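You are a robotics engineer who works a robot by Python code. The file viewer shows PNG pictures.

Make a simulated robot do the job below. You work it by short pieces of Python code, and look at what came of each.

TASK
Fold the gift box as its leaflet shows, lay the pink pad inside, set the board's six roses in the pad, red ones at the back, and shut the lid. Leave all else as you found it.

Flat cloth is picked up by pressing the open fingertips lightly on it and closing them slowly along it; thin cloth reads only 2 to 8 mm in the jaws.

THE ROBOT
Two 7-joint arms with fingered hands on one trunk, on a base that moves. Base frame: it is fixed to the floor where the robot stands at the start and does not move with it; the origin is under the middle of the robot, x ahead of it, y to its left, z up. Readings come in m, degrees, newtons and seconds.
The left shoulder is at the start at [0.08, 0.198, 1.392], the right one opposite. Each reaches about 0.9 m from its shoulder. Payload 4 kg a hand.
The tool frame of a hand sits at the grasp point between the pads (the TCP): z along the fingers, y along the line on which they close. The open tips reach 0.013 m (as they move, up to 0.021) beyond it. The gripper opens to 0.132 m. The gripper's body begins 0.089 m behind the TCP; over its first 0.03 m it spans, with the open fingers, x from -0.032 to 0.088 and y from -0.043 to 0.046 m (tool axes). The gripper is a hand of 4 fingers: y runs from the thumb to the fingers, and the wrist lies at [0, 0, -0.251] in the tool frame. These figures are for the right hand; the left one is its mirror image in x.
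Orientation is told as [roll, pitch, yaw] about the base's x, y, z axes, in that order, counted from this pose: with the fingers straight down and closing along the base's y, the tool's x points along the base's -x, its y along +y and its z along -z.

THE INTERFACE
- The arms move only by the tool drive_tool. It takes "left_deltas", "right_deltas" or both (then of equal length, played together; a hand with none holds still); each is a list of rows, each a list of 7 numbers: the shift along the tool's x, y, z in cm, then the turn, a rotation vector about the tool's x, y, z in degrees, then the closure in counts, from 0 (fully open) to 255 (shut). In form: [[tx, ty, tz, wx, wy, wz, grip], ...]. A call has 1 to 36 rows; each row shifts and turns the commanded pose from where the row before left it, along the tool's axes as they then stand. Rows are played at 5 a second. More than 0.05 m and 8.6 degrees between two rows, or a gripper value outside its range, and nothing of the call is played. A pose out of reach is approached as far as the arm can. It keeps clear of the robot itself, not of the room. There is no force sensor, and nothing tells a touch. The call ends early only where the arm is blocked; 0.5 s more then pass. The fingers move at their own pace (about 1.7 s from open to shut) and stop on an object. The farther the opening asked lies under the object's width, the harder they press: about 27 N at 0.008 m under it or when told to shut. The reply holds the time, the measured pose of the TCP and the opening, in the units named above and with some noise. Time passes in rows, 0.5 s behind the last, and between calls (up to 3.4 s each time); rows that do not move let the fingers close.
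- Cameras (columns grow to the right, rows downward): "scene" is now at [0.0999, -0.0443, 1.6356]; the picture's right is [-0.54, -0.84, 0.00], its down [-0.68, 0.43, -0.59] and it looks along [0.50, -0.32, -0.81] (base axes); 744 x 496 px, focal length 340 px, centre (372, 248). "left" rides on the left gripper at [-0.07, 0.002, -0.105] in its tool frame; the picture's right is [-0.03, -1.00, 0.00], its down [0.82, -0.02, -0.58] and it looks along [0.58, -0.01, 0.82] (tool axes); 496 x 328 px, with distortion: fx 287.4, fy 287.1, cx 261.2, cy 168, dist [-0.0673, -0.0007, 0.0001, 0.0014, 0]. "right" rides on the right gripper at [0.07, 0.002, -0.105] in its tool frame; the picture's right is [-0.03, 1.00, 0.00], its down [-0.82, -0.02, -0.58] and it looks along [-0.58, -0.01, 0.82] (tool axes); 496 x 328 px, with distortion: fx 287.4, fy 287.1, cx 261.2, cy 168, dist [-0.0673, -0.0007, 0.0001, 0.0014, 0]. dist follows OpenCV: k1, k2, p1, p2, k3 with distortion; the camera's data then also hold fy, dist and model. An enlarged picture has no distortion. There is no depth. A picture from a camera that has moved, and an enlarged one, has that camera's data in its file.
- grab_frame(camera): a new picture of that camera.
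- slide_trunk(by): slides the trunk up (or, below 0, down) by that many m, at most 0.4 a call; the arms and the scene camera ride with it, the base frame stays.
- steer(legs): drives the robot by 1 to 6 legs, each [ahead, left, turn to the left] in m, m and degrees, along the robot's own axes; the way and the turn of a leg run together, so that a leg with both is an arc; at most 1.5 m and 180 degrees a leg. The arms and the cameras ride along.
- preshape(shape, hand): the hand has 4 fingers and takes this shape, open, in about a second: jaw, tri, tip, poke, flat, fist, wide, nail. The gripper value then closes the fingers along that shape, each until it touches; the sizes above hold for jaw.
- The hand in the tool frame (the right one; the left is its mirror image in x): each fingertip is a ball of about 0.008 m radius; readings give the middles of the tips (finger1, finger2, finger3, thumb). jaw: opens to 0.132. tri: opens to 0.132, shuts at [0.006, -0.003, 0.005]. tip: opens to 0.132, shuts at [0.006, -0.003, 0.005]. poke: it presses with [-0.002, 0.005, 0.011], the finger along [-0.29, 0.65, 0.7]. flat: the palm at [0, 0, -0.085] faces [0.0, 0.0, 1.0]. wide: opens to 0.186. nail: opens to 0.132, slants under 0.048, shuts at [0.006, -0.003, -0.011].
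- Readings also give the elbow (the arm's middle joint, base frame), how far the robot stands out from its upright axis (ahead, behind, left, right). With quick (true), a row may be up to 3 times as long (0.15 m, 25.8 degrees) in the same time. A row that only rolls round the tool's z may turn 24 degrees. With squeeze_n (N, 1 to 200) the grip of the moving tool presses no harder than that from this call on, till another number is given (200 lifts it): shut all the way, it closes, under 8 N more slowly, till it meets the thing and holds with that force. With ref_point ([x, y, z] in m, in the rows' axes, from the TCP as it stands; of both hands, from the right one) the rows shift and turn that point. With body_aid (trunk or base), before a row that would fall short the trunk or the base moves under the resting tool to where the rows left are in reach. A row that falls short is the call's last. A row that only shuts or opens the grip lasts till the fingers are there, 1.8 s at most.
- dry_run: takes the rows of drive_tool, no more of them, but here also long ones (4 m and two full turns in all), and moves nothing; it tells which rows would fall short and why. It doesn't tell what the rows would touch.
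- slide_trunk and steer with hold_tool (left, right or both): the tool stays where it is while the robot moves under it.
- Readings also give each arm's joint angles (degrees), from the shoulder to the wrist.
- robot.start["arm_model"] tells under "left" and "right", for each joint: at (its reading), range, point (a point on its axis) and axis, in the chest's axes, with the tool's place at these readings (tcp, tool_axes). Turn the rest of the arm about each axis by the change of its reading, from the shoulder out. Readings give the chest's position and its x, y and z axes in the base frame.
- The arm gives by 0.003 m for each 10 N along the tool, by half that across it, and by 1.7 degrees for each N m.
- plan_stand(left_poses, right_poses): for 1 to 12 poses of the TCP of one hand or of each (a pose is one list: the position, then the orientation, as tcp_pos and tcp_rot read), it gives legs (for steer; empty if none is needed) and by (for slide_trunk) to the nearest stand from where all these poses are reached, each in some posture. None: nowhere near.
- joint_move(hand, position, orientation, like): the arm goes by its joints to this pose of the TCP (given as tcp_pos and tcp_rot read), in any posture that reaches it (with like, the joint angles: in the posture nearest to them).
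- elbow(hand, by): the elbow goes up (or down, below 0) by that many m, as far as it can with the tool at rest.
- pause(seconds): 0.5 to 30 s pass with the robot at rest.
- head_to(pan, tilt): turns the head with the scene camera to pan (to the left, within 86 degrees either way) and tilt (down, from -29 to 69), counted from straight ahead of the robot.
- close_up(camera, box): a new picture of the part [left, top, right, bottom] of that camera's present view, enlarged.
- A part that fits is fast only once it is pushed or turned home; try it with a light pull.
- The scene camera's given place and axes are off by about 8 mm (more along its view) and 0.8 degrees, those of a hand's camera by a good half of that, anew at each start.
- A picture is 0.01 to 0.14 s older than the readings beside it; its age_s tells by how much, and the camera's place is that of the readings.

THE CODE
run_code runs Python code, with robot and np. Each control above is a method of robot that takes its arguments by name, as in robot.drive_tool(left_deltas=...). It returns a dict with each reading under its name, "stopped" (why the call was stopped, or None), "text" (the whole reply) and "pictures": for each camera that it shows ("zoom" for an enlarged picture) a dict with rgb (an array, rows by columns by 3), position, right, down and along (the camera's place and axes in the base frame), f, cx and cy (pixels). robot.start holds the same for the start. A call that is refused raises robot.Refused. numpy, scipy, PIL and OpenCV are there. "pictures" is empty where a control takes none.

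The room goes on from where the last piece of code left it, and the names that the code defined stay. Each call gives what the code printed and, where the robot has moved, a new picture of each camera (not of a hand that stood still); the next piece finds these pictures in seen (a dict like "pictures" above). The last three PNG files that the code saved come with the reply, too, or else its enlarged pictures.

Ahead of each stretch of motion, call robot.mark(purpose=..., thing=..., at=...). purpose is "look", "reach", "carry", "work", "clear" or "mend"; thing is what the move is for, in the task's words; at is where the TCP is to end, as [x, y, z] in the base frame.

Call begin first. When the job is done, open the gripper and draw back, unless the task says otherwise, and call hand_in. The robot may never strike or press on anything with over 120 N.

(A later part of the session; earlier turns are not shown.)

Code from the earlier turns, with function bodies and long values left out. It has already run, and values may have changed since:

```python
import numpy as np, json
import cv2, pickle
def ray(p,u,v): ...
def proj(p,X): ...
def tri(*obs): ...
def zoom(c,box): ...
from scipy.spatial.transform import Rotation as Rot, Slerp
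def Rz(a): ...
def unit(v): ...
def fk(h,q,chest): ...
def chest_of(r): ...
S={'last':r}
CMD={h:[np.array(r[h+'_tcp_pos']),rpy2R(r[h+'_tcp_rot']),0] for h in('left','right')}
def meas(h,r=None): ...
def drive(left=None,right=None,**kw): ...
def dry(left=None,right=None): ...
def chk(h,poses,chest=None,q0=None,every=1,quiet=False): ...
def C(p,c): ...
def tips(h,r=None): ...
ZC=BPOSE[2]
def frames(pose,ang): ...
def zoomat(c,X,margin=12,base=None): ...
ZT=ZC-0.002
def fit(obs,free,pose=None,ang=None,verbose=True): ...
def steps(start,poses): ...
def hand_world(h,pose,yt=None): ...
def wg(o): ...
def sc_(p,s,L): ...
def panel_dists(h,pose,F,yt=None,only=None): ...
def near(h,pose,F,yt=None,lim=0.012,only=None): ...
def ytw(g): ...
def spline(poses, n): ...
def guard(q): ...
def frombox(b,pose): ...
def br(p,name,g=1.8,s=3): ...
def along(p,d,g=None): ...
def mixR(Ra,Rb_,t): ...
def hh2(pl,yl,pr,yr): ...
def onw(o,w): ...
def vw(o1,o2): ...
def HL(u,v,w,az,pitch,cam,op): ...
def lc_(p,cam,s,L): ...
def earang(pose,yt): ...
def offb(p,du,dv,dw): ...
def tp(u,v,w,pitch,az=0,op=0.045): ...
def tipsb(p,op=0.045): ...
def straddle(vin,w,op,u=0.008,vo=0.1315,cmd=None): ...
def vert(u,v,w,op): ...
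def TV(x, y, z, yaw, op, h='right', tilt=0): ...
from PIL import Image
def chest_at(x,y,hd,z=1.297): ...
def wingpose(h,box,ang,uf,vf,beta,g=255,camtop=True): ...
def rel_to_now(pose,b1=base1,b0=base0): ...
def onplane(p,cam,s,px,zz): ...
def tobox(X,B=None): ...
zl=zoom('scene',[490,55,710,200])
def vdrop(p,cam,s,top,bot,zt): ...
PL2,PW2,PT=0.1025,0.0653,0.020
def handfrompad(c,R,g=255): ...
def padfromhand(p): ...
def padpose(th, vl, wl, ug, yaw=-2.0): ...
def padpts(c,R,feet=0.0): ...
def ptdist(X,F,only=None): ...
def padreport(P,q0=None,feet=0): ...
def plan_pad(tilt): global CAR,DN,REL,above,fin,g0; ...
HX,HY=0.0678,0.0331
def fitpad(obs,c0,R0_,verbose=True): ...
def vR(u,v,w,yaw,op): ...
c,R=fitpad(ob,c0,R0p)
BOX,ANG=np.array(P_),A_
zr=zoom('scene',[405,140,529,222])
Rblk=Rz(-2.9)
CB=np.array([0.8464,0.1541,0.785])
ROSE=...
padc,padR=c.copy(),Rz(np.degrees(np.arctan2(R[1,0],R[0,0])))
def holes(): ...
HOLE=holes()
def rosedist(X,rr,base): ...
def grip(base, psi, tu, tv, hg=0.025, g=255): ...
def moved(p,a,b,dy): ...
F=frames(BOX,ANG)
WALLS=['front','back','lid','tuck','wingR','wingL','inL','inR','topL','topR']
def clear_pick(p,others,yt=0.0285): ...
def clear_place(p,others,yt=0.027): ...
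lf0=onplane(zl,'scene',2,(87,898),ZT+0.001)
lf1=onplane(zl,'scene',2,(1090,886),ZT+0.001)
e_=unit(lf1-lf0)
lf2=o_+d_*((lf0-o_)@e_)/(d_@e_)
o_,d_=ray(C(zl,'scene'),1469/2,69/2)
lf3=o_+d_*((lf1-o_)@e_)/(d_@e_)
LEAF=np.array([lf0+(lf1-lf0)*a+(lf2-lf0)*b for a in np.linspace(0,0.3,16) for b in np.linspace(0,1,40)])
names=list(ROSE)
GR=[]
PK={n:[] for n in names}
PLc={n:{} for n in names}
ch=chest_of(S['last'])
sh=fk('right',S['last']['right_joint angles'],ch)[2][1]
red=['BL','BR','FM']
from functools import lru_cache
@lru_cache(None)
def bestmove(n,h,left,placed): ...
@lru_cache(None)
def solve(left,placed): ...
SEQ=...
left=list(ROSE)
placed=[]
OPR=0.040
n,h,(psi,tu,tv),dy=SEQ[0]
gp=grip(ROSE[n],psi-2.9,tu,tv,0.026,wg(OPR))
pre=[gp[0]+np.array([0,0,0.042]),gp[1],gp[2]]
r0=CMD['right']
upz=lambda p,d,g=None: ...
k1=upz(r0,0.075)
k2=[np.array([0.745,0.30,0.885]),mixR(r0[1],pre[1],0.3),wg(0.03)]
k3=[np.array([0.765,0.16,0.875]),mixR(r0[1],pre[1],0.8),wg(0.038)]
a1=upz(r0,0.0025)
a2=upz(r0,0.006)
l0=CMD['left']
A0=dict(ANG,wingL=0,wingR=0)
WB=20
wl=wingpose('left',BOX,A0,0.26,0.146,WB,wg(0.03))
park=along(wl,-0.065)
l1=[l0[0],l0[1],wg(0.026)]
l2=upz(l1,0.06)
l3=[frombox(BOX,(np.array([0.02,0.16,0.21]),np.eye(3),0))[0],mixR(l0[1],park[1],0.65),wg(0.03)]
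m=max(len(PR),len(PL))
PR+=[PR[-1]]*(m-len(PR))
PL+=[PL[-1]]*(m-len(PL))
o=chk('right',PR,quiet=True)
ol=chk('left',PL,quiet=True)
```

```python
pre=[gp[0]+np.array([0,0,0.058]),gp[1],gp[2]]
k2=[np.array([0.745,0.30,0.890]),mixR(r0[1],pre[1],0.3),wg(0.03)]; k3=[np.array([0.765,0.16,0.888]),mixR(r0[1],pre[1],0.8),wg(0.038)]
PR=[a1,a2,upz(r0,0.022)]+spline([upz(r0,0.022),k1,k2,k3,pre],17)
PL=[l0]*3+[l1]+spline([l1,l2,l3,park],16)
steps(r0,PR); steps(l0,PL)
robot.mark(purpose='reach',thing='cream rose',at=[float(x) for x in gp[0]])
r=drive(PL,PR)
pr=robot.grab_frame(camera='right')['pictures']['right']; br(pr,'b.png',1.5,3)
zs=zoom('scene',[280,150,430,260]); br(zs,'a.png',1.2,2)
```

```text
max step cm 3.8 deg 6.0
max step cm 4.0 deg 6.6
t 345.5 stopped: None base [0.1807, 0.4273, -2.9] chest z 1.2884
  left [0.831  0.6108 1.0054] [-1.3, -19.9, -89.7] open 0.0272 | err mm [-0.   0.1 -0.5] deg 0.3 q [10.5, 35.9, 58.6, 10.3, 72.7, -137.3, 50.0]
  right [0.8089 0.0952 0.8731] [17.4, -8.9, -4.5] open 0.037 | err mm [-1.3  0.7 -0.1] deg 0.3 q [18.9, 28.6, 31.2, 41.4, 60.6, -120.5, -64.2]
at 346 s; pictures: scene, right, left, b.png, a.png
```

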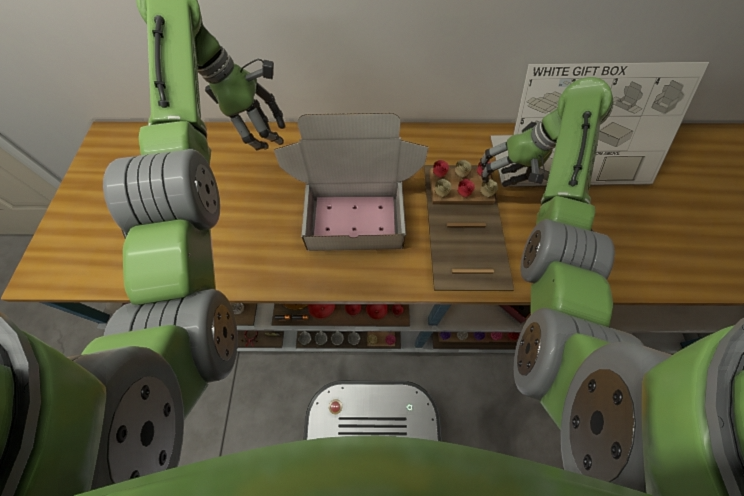

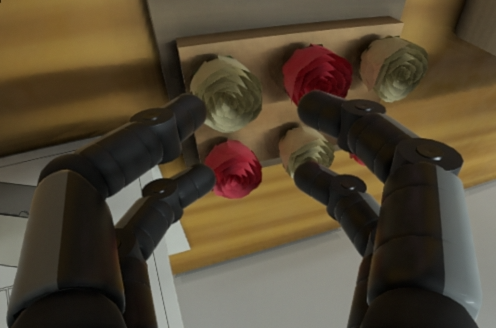

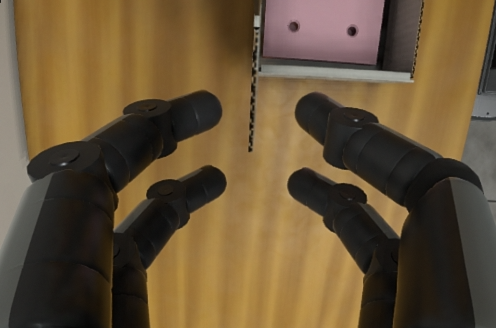

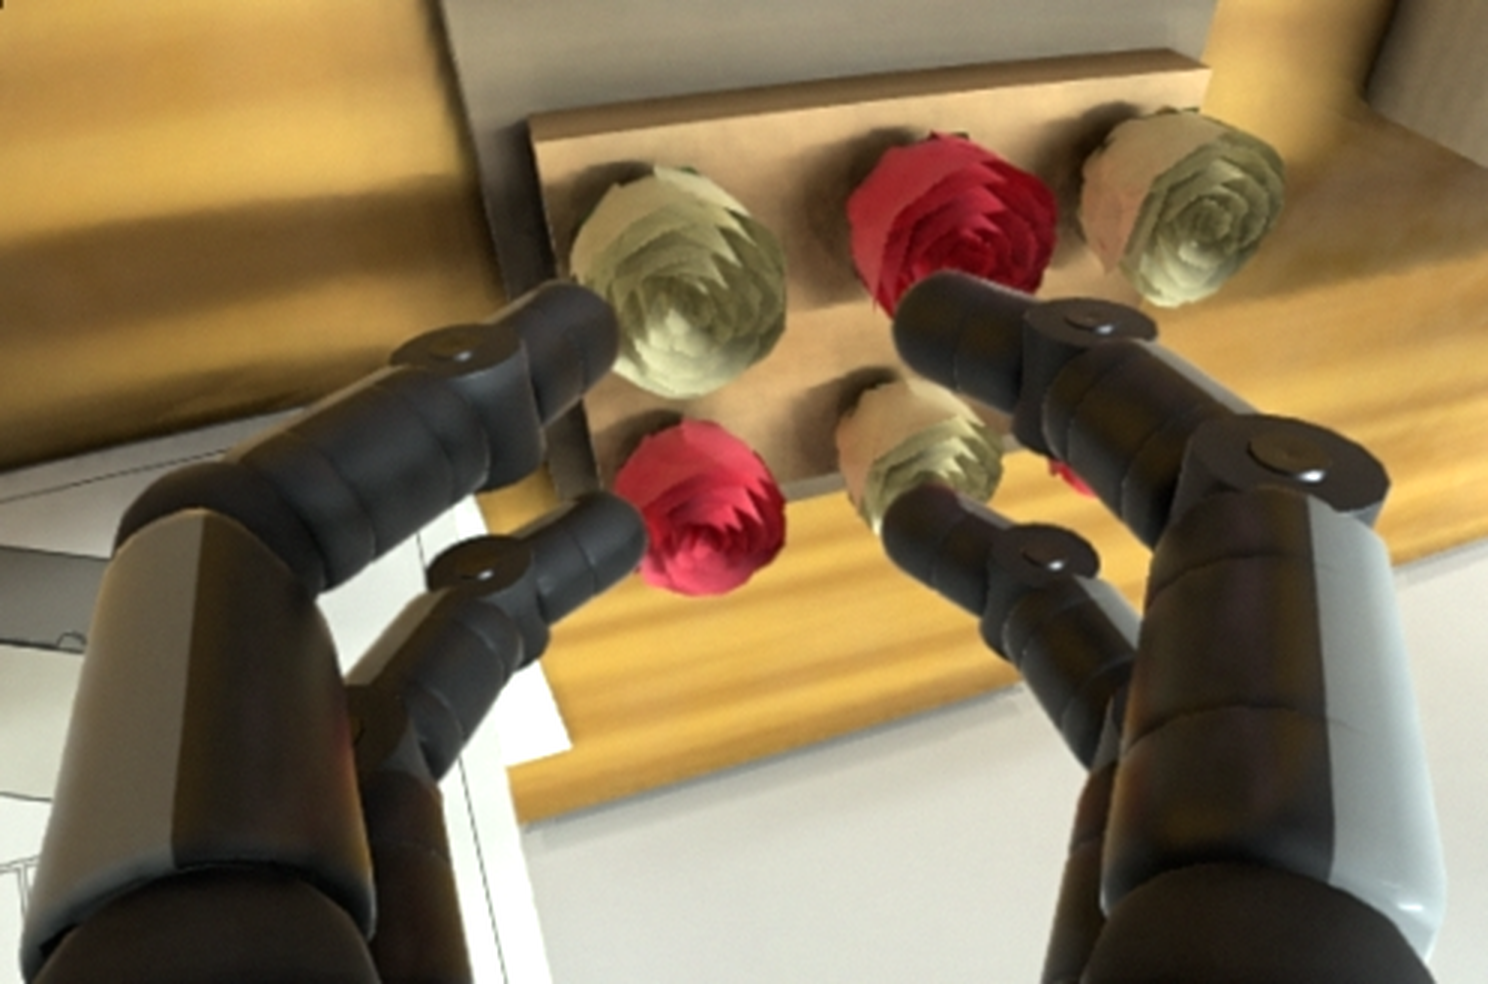

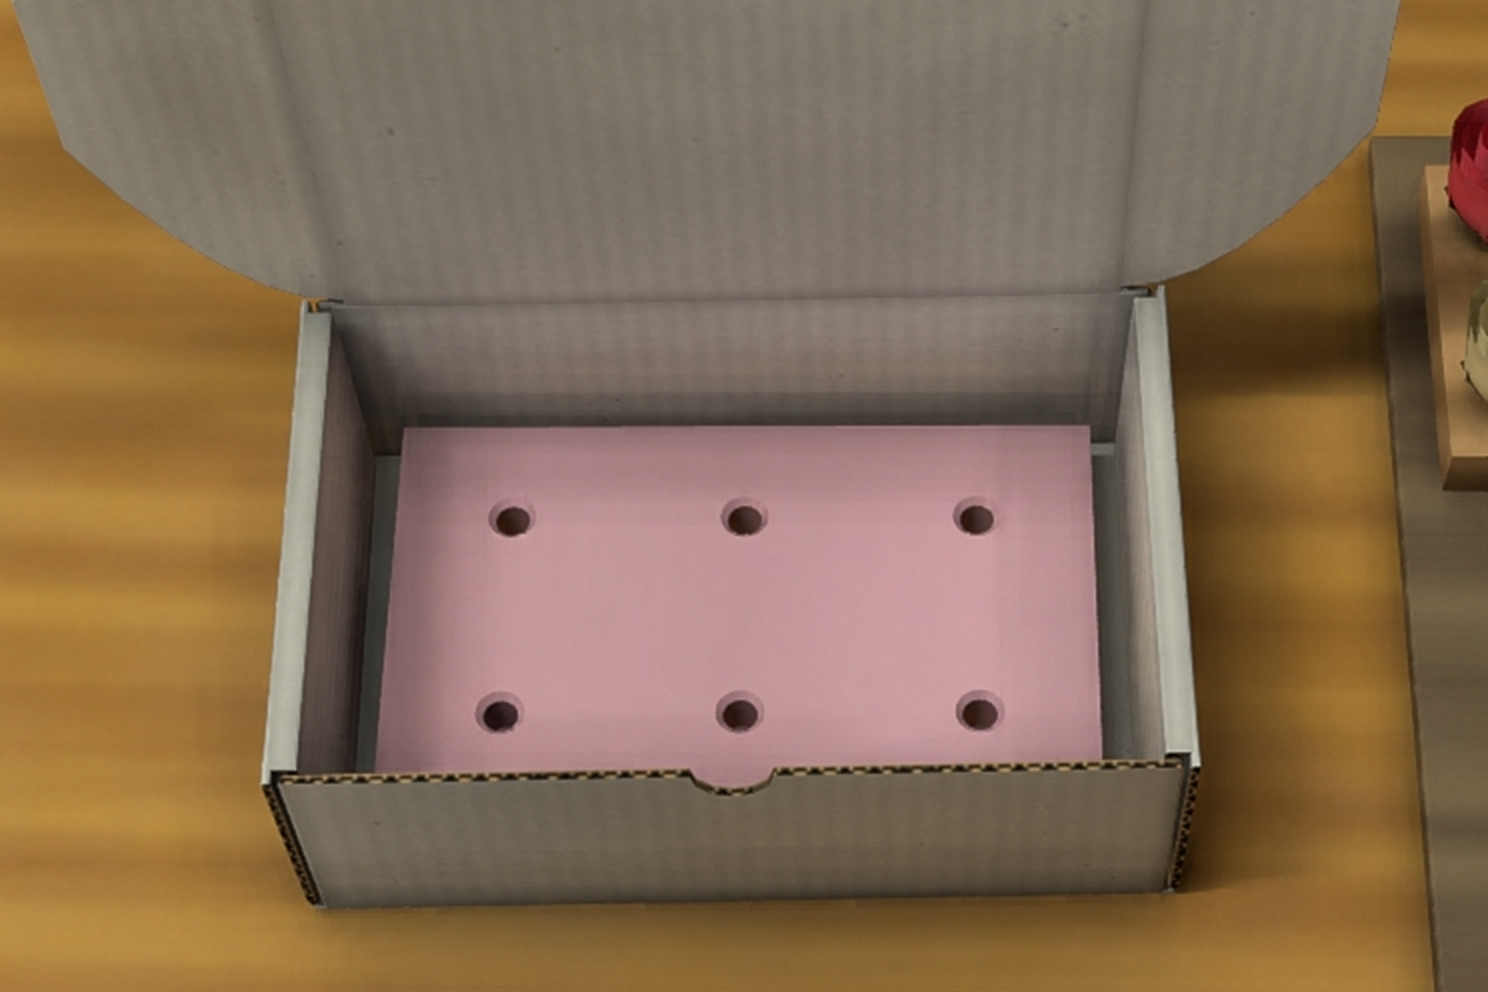

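```python
P_,A_=fit(sc_(zs,2,[((314,908),'base',(-0.0775,0.121)),((1180,891),'base',(-0.0775,-0.121)),((280,779),'front',(-0.149,0.1175)),((1181,763),'front',(-0.149,-0.1175)),((385,457),'base',(0.0745,0.1),(0.0745,-0.1)),((1105,444),'base',(0.0745,0.1),(0.0745,-0.1)),((318,302),'back',(0.15,0.1175)),((1149,289),'back',(0.15,-0.1175))]),['x','y','yaw','front','back'],BOX,ANG)
BOX,ANG=np.array(P_),A_; Rb_=Rz(BOX[3]); F=frames(BOX,ANG)
ob2=[(zs,'scene',2,px,L) for px,L in[((499,713),(HX,HY,0)),((512,518),(HX,-HY,0)),((739,711),(0,HY,0)),((744,517),(0,-HY,0)),((979,710),(-HX,HY,0)),((975,516),(-HX,-HY,0)),((403,428),(PL2,-PW2,0)),((1089,425),(-PL2,-PW2,0))]]
c,R=fitpad(ob2,padc,padR); print(c,np.round(tobox(c),4),np.round(Rot.from_matrix(Rb_.T@R).as_euler('xyz',degrees=True),2))
for zz in(ZC+0.018,ZC+0.02): print(np.round([onplane(zs,'scene',2,o[3],zz) for o in ob2[:6]],4))
a=C(pr,'right'); b=C(zr,'scene')
for n,(pa,pb) in {'FR':((678,328),(1023,560)),'FM':((984,265),(747,559)),'FL':((1207,236),(467,558)),'BR':((708,548),(977,324)),'blk NR':((535,143),(1079,743)),'blk NL':((1212,69),(341,740))}.items():
    X,e=tri((a,pa[0]/3,pa[1]/3),(b,pb[0]/2,pb[1]/2)); print(n,np.round(X,4),np.round(np.array(e)*1000,1),np.round(ROSE.get(n,X),4))
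zq=zoom('right',[165,10,440,192]); 
im=np.clip(np.array(Image.fromarray(zq['rgb']).resize((1488,984),Image.LANCZOS))*1.4,0,255).astype(np.uint8); sc=1488/zq['rgb'].shape[1]
for n in('FR','FM','FL'):
    for hh_,rad in((0.0,0.005),(0.02,0.0215),(0.037,0.0205)):
        X=[ROSE[n]+[rad*np.cos(t),rad*np.sin(t),hh_] for t in np.linspace(0,2*np.pi,40)]; uv=proj(C(zq,'right'),X)*sc
        cv2.polylines(im,[uv.astype(np.int32)],True,(0,255,255),1,cv2.LINE_AA)
Image.fromarray(im).save('a.png')
```

```text
{'x': np.float64(750.1), 'y': np.float64(448.4), 'yaw': np.float64(-1.4), 'front': np.float64(89.3), 'back': np.float64(90.0)} res mm [ 0.3 -0.2 -1.3 -0.4  0.   0.1  0.8  0.  -0.3 -0.3 -0.1  0.2  0.4 -0.2]
res [0.3 0.2 0.1 0.1 0.2 0.1 0.3 0.2]
[0.7559 0.4488 0.7791] [0.0057 0.0005 0.0172] [ 0.48  0.15 88.99]
[[0.7251 0.518  0.7799]
 [0.791  0.5151 0.7799]
 [0.7226 0.4502 0.7799]
 [0.7882 0.4472 0.7799]
 [0.7198 0.3823 0.7799]
 [0.7854 0.3796 0.7799]]
[[0.724  0.5178 0.7819]
 [0.7896 0.5149 0.7819]
 [0.7215 0.4501 0.7819]
 [0.7868 0.4472 0.7819]
 [0.7186 0.3824 0.7819]
 [0.784  0.3798 0.7819]]
FR [0.8144 0.0933 0.8198] [1.7 1.7] [0.8109 0.0958 0.785 ]
FM [0.8113 0.1559 0.8268] [1. 1.] [0.8139 0.1557 0.785 ]
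FL [0.8178 0.2148 0.8229] [1.4 1.4] [0.817  0.2157 0.785 ]
BR [0.8754 0.0919 0.8239] [0.8 0.8] [0.8758 0.0925 0.785 ]
blk NR [0.7884 0.0752 0.7847] [0.4 0.4] [0.7884 0.0752 0.7847]
blk NL [0.7967 0.2388 0.7849] [0.5 0.5] [0.7967 0.2388 0.7849]
at 346 s; pictures: a.png
```

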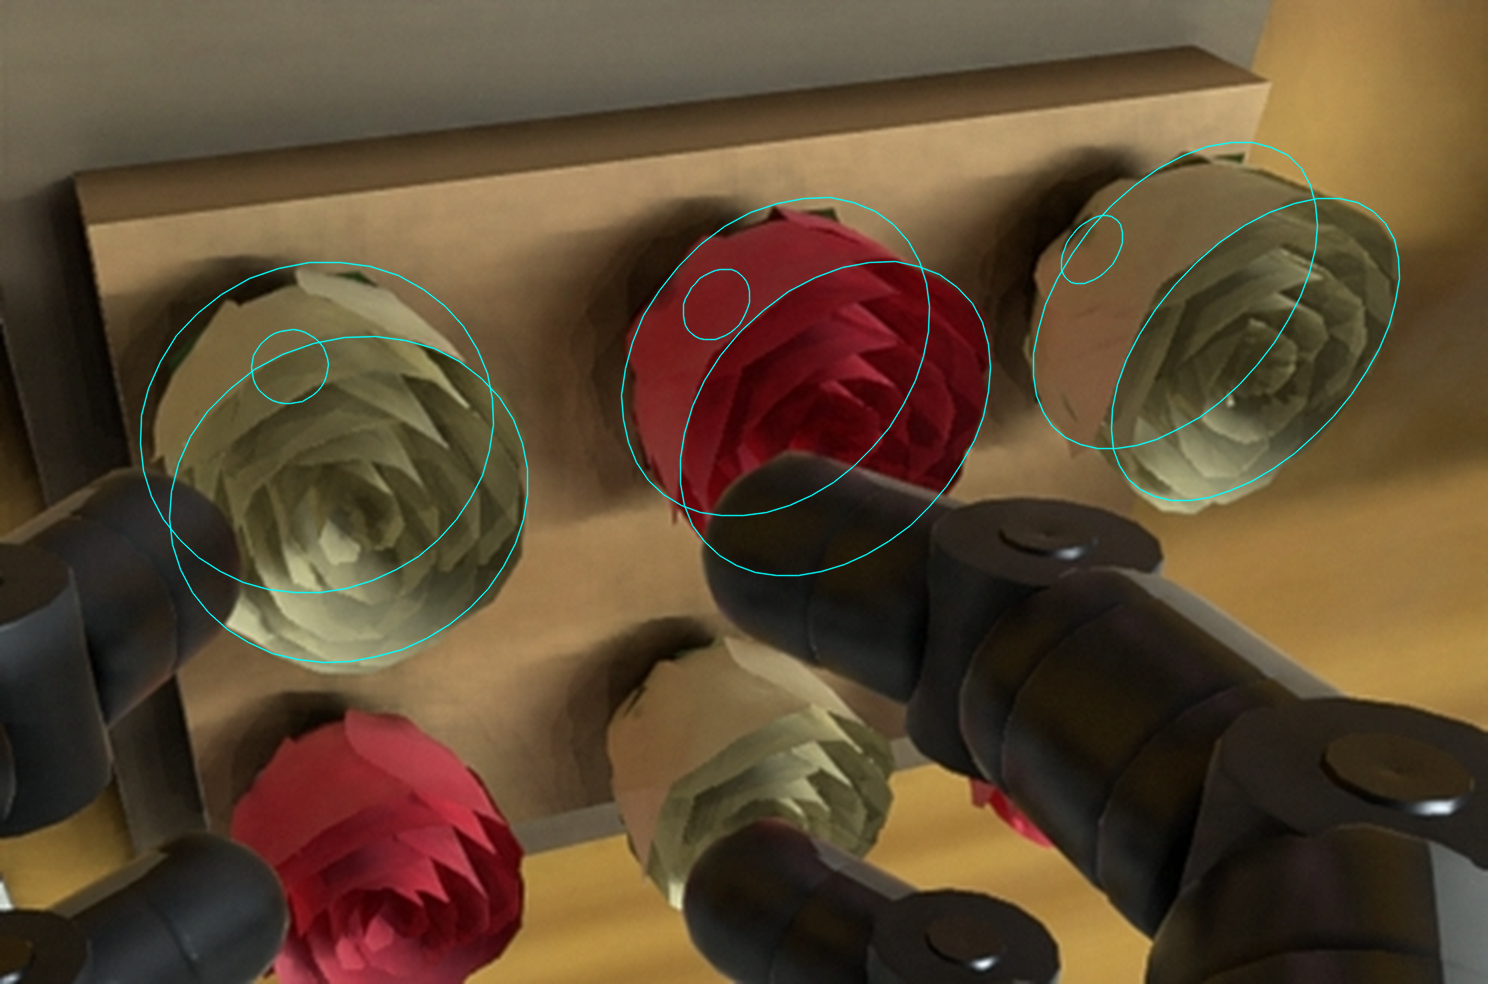

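```python
for k in ROSE: ROSE[k]=ROSE[k]+np.array([0.0006,0,0])
OPR=0.044; HG=0.0235
n,h,(psi,tu,tv),dy=SEQ[0]; gp=grip(ROSE[n],psi-2.9,tu,tv,HG,wg(OPR)); gp[0]=gp[0]+np.array([0.0007,-0.0004,0])
P=[upz(gp,d) for d in(0.047,0.028,0.012,0.003,0)]+[[gp[0],gp[1],255]]
r=drive(None,P,squeeze_n=8)
print(r['right_fingertips']); print(np.round(tips('right')-ROSE[n],4),np.round(np.linalg.norm((tips('right')-ROSE[n])[:,:2],axis=1),4))
pr=robot.grab_frame(camera='right')['pictures']['right']; br(pr,'b.png',1.5,3)
```

```text
t 348.9 stopped: None base [0.1807, 0.4273, -2.9] chest z 1.2884
  left [0.8308 0.6112 1.0062] [-1.2, -19.9, -89.7] open 0.0272 | err mm [-0.2  0.5  0.3] deg 0.3 q [10.5, 35.8, 58.6, 10.3, 72.7, -137.3, 50.0]
  right [0.8086 0.0958 0.8122] [17.4, -8.9, -4.4] open 0.0219 | err mm [-2.9  1.7 -0.5] deg 0.3 q [18.8, 31.9, 21.6, 39.0, 53.9, -108.3, -73.5]
[[0.0177, 0.0191, 0.0046], [-0.0176, 0.019, 0.0042], [-0.0184, -0.0179, 0.0058], [0.0192, -0.0178, 0.0048]]
[[-0.019   0.0209  0.0258]
 [ 0.0157  0.018   0.0316]
 [ 0.0157 -0.0168  0.0193]
 [-0.0215 -0.0142  0.0144]] [0.0283 0.0239 0.023  0.0257]
at 349 s; pictures: scene, right, b.png
```

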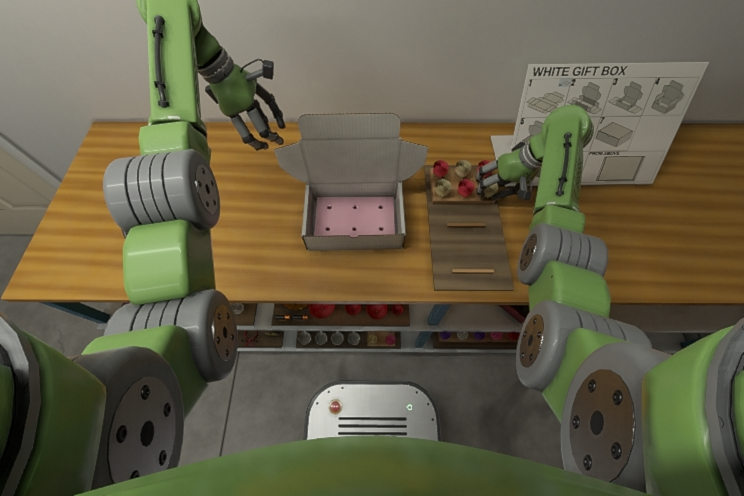

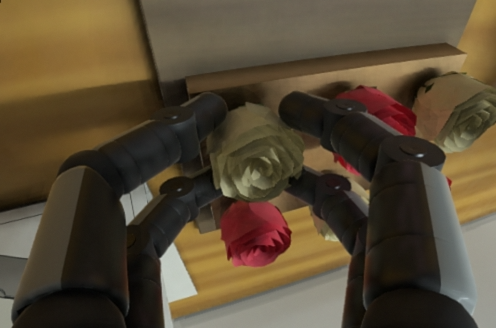

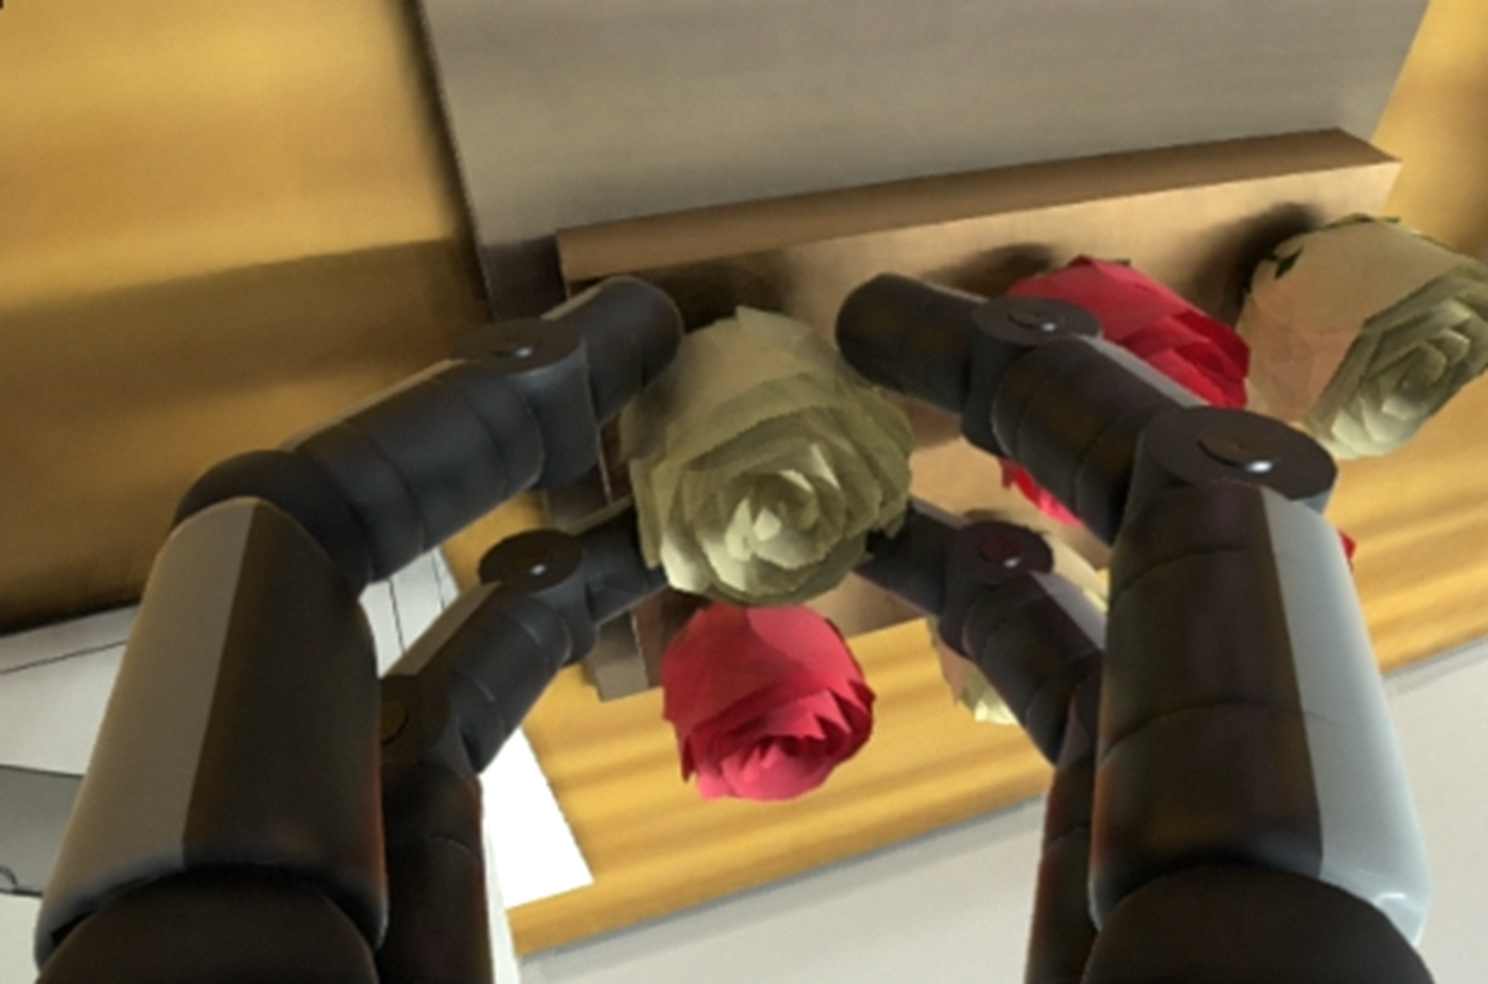

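```python
g=robot.grab_frame(camera='right'); print([k for k in g.keys()]); 
d=robot.dry_run(right_deltas=[[0,0,0,0,0,0,255]]); print(d['text']); print(d.get('right_fingertips'),d.get('right_opening'),d.get('right_tcp_pos'))
zq=zoom('right',[165,70,345,190]); br(zq,'a.png',1.7,3)
zs=zoom('scene',[430,135,554,218]); br(zs,'b.png',1.3,2)
```

```text
['stopped', 'text', 'taken', 'pictures']
every row is in reach
right fingertips at the last pose, as now bent (base frame): [[0.793, 0.116, 0.812], [0.829, 0.113, 0.818], [0.828, 0.078, 0.807], [0.791, 0.081, 0.801]]
None None None
at 349 s; pictures: scene, a.png, b.png
```

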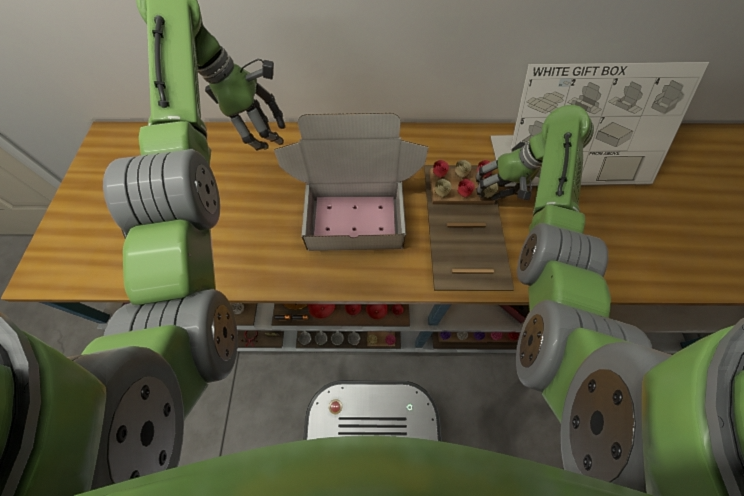

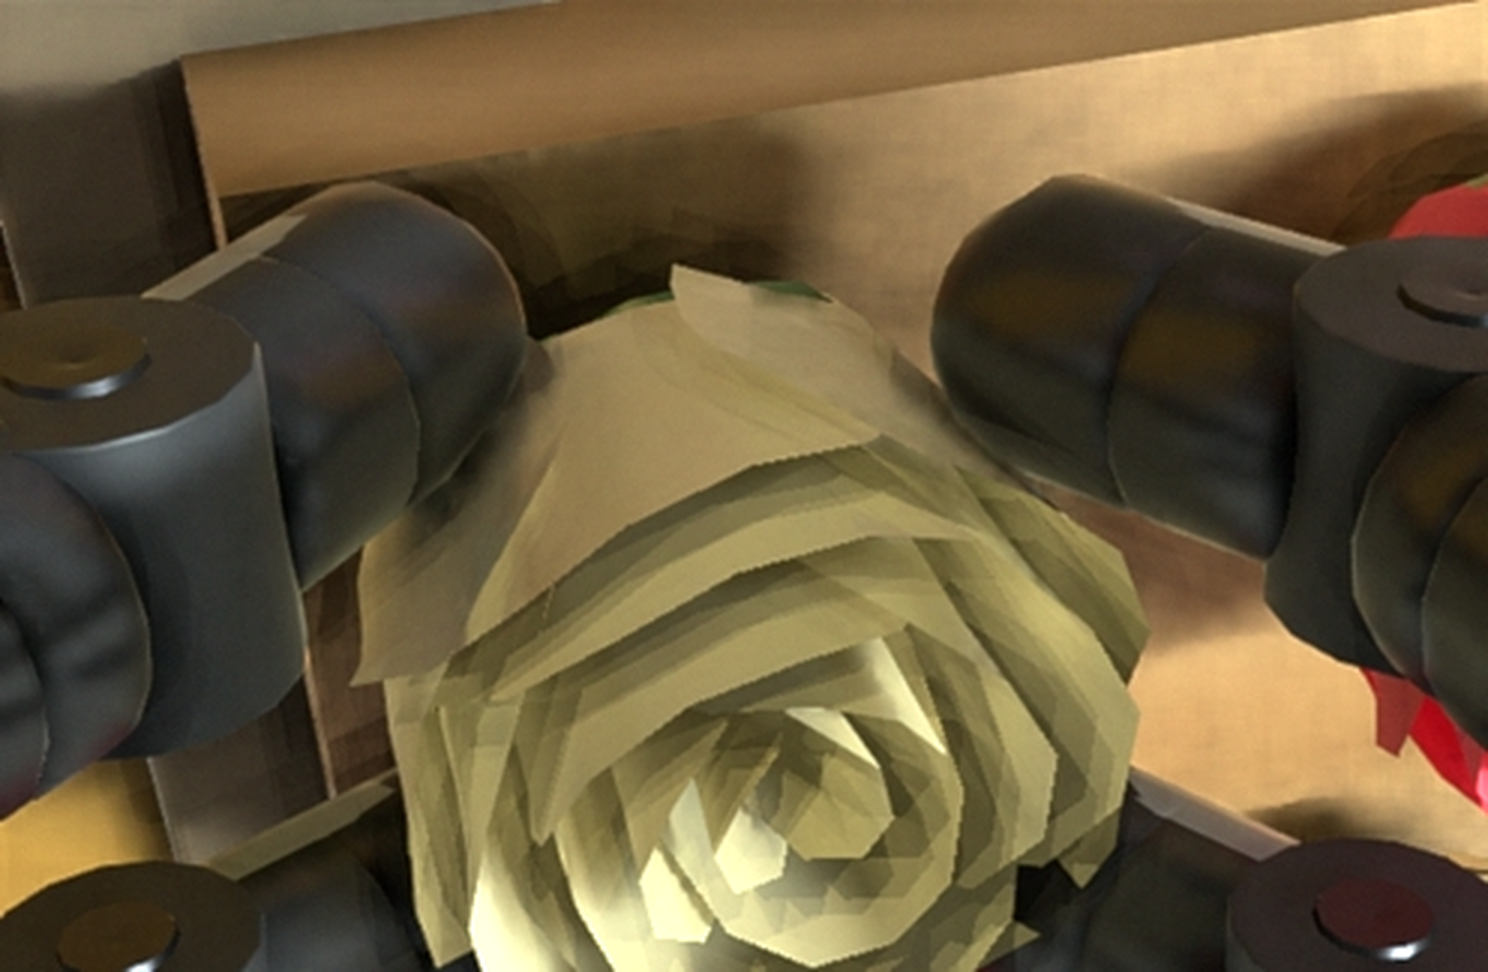

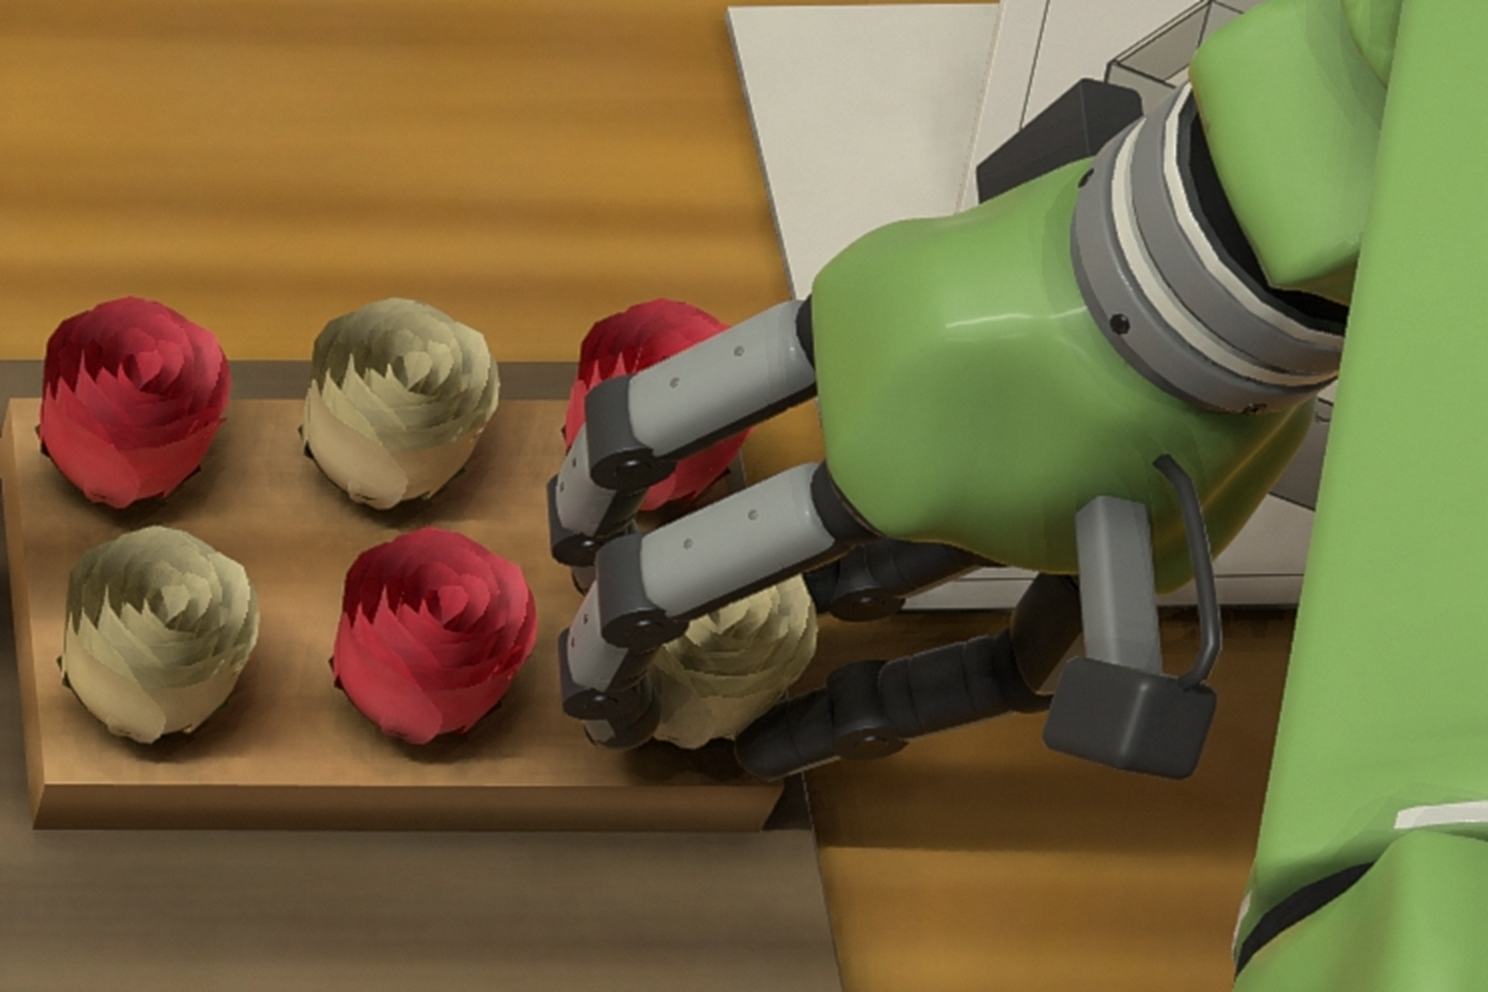

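```python
g1=[gp[0],gp[1],255]
robot.mark(purpose='carry',thing='cream rose',at=[0.725,0.518,0.808])
P=[upz(g1,d) for d in(0.005,0.015,0.033,0.055,0.075)]
r=drive(None,P)
print(r['right_fingertips'])
pr=robot.grab_frame(camera='right')['pictures']['right']
zq=zoom('right',[130,40,370,199]); br(zq,'a.png',1.7,3)
zs=zoom('scene',[430,135,554,218]); br(zs,'b.png',1.3,2)
```

```text
t 350.4 stopped: None base [0.1807, 0.4273, -2.9] chest z 1.2875
  left [0.8308 0.6114 1.0063] [-1.2, -19.9, -89.7] open 0.0272 | err mm [-0.2  0.7  0.4] deg 0.3 q [10.5, 35.9, 58.6, 10.3, 72.7, -137.3, 50.0]
  right [0.8075 0.0961 0.8879] [17.2, -9.1, -4.6] open 0.0219 | err mm [-4.   2.   0.2] deg 0.6 q [18.8, 27.9, 34.2, 41.0, 61.9, -122.7, -62.3]
[[0.0177, 0.0191, 0.0046], [-0.0176, 0.019, 0.0042], [-0.0184, -0.0179, 0.0058], [0.0192, -0.0178, 0.0048]]
at 350 s; pictures: scene, right, a.png, b.png
```

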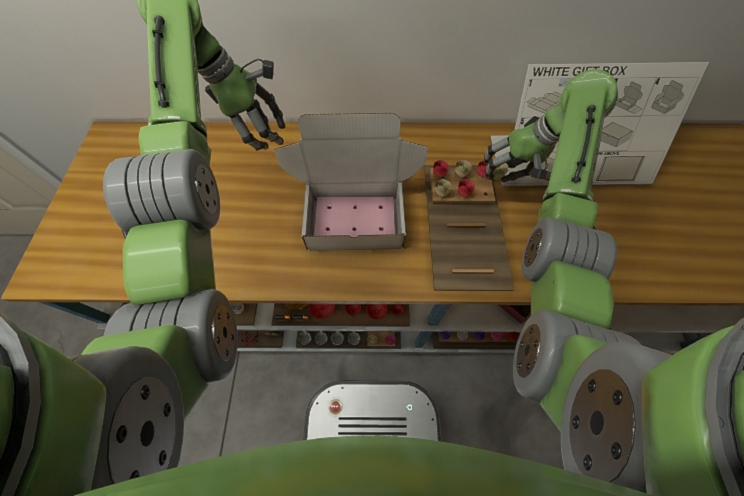

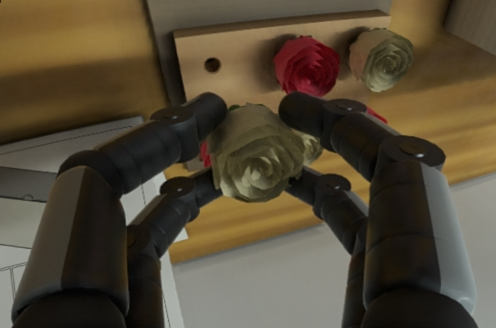

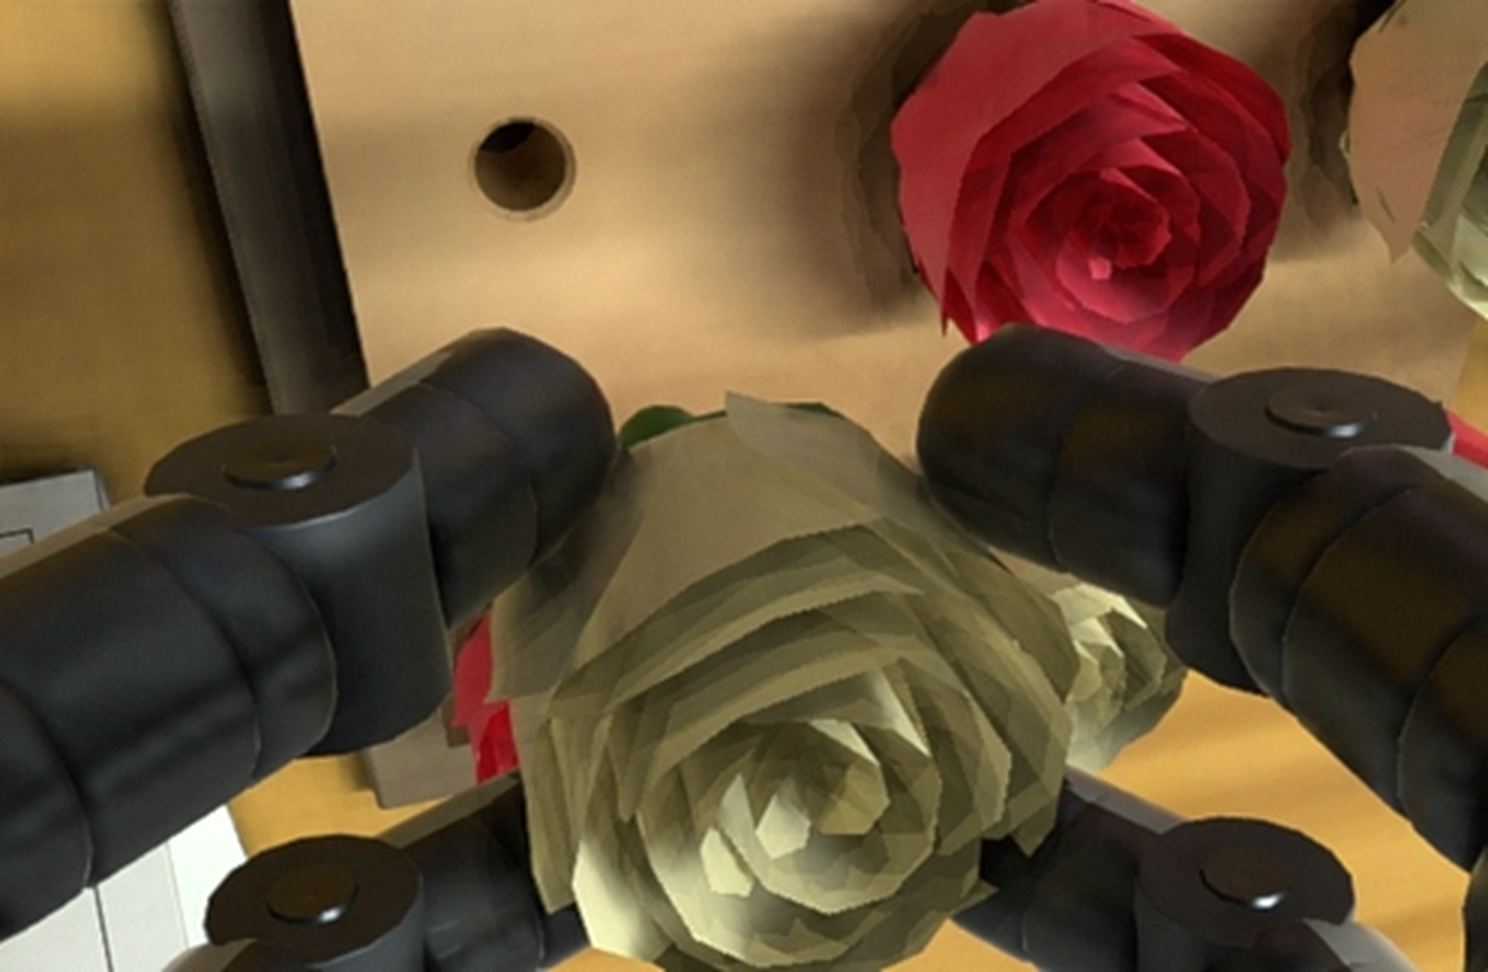

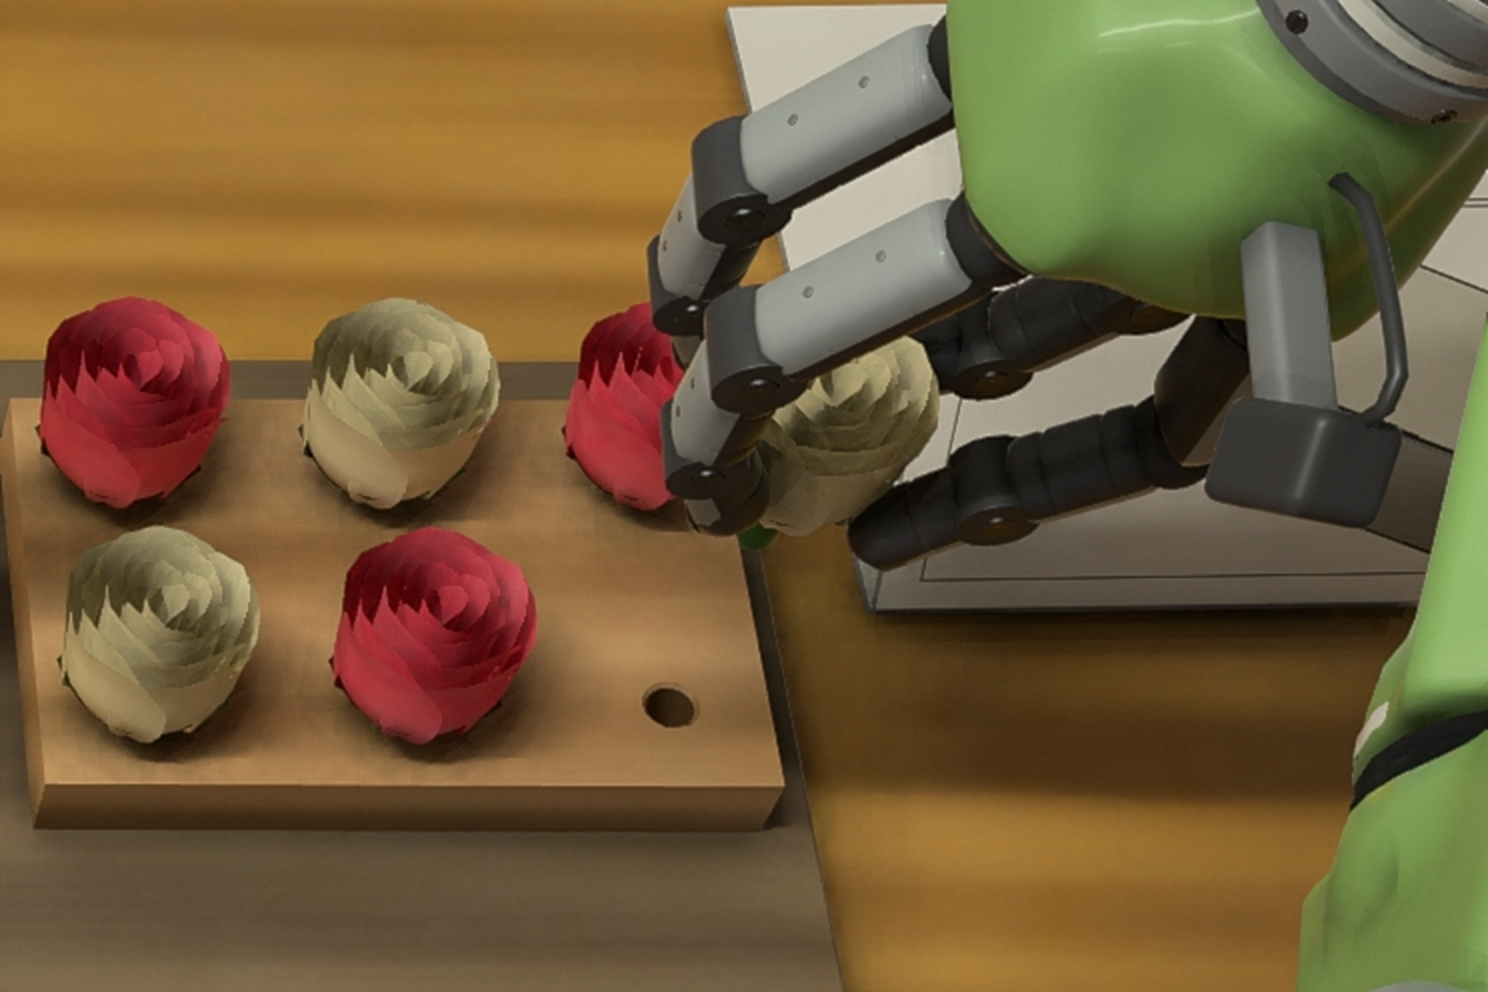

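```python
a=C(zq,'right'); b=C(zs,'scene')
hh1=onplane(zq,'right',3,(522,168),0.785); hh2_=onplane(zs,'scene',2,(670,705),0.785); print('hole',hh1,hh2_,ROSE['FR'])
print('hole dia',np.linalg.norm(onplane(zq,'right',3,(474,168),0.785)-onplane(zq,'right',3,(567,168),0.785)))
X,e=tri((a,657/3,440/3),(b,756/2,531/2)); print(X,e)
Rm=meas('right')[1]; tcpm=np.array(zq['position'])-Rm@np.array([0.07,0.002,-0.105]); print('tcp by cam',tcpm,meas('right')[0],CMD['right'][0])
print('stem tip rel tcp',X-tcpm, 'expected base rel',ROSE['FR']-gp[0])
print('dia',36/2/zs['f']*np.linalg.norm(X-zs['position']), 76/3/zq['f']*np.linalg.norm(X-zq['position']))
```

```text
hole [0.8122 0.0962 0.785 ] [0.8109 0.0961 0.785 ] [0.8115 0.0958 0.785 ]
hole dia 0.010909908429233468
[0.81   0.0971 0.8482] [0.00024415321715957693, 0.0002441532171596787]
tcp by cam [0.8096 0.095  0.8875] [0.8075 0.0961 0.8879] [0.8115 0.0941 0.8877]
stem tip rel tcp [ 0.0003  0.0021 -0.0393] expected base rel [ 0.      0.0017 -0.0277]
dia 0.008106834072362998 0.0069807402168207714
at 350 s; pictures: none, as the robot has not moved
```

```python
ZP=0.781
HOLE={n:onplane(ob2[i][0],'scene',2,ob2[i][3],ZP) for i,n in enumerate(['FL','BL','FM','BM','FR','BR'])}; print(HOLE)
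def pathreport(P,yt,skip=None,placed=(),left=(),lim=0.012):
    o=chk('right',P,quiet=True)
    for i,a in enumerate(P):
        y=yt if yt else ytw(a[2]); X,rr,_=hand_world('right',a,y)
        print(i,np.round(a[0],3),np.round(o[i][0]).astype(int),'e%.1f g%.2f'%(o[i][1]*1000,guard(o[i][0])),{k:v[0] for k,v in near('right',a,F,y,lim,WALLS).items()},'rose %.3f'%min([rosedist(X,rr,ROSE[x]) for x in left]+[rosedist(X,rr,HOLE[x]) for x in placed]+[1]),'hh %.2f'%hh2(CMD['left'],0.022,a,y)[0])
q=moved(g1,ROSE['FR'],HOLE['FL'],1.0); hov=upz(q,0.024)
k1=[np.array([0.765,0.21,0.900]),mixR(g1[1],q[1],0.3),255]; k2=[np.array([0.728,0.40,0.892]),q[1],255]; k3=[hov[0]+np.array([0,-0.02,0.03]),q[1],255]
P=spline([CMD['right'],k1,k2,k3,hov],None); P+=[hov]
steps(CMD['right'],P); pathreport(P,0.019,left=['FM','FL','BR','BM','BL'])
```

```text
{'FL': array([0.7245, 0.5179, 0.781 ]), 'BL': array([0.7902, 0.515 , 0.781 ]), 'FM': array([0.722 , 0.4501, 0.781 ]), 'BM': array([0.7874, 0.4472, 0.781 ]), 'FR': array([0.7192, 0.3823, 0.781 ]), 'BR': array([0.7846, 0.3797, 0.781 ])}
max step cm 3.7 deg 0.1
0 [0.796 0.126 0.893] [  16   22   40   44   64 -126  -57] e0.0 g-0.10 {} rose 0.058 hh 0.42
1 [0.783 0.158 0.897] [  13   15   45   48   66 -129  -52] e0.0 g-0.06 {} rose 0.057 hh 0.39
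2 [0.771 0.191 0.9  ] [  10    9   49   51   66 -130  -48] e0.0 g-0.03 {} rose 0.061 hh 0.36
3 [0.761 0.224 0.9  ] [   6    5   52   54   66 -130  -44] e0.0 g-0.01 {} rose 0.063 hh 0.33
4 [0.752 0.258 0.899] [   2    2   54   57   65 -130  -40] e0.0 g-0.00 {} rose 0.067 hh 0.30
5 [0.744 0.293 0.898] [  -2   -1   55   59   64 -129  -37] e0.0 g-0.00 {} rose 0.081 hh 0.26
6 [0.737 0.328 0.897] [  -6   -2   56   60   62 -127  -34] e0.0 g-0.00 {} rose 0.104 hh 0.23
7 [0.732 0.362 0.895] [ -11   -3   55   60   60 -125  -31] e0.0 g-0.01 {} rose 0.127 hh 0.20
8 [0.728 0.397 0.892] [ -15   -2   54   60   57 -123  -29] e0.0 g-0.01 {} rose 0.153 hh 0.17
9 [0.726 0.432 0.887] [ -20    0   53   59   54 -120  -27] e0.0 g0.00 {} rose 0.176 hh 0.15
10 [0.725 0.468 0.877] [ -24    3   50   57   51 -116  -26] e0.0 g0.02 {} rose 0.201 hh 0.12
11 [0.724 0.497 0.862] [ -27    6   46   55   47 -111  -26] e0.0 g0.05 {} rose 0.221 hh 0.11
12 [0.724 0.516 0.833] [ -29    9   41   53   44 -104  -28] e0.0 g0.07 {} rose 0.231 hh 0.10
13 [0.724 0.516 0.833] [ -29    9   41   53   44 -104  -28] e0.0 g0.07 {} rose 0.231 hh 0.10
at 350 s; pictures: none, as the robot has not moved
```

```python
r=drive(None,P)
def lookrose(hole):
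    global zq,zs
    zq=zoom('right',[130,20,370,179]); br(zq,'a.png',1.8,3)
    zs=zoomat('scene',[hole+[a,b,c_] for a in(-.03,.03) for b in(-.05,.05) for c_ in(0,.06)],14); br(zs,'b.png',1.4,2)
lookrose(HOLE['FL'])
```

```text
t 354.3 stopped: None base [0.1807, 0.4273, -2.9] chest z 1.2897
  left [0.8304 0.6135 1.005 ] [-1.3, -20.1, -89.7] open 0.0272 | err mm [-0.6  2.8 -0.9] deg 0.3 q [10.5, 36.2, 58.1, 10.3, 72.6, -137.2, 49.9]
  right [0.7237 0.518  0.8323] [17.1, -9.0, -3.3] open 0.0222 | err mm [-0.8  1.8 -0.4] deg 0.5 q [-29.9, 7.0, 44.2, 50.6, 42.4, -103.0, -28.2]
at 354 s; pictures: scene, right, a.png, b.png
```

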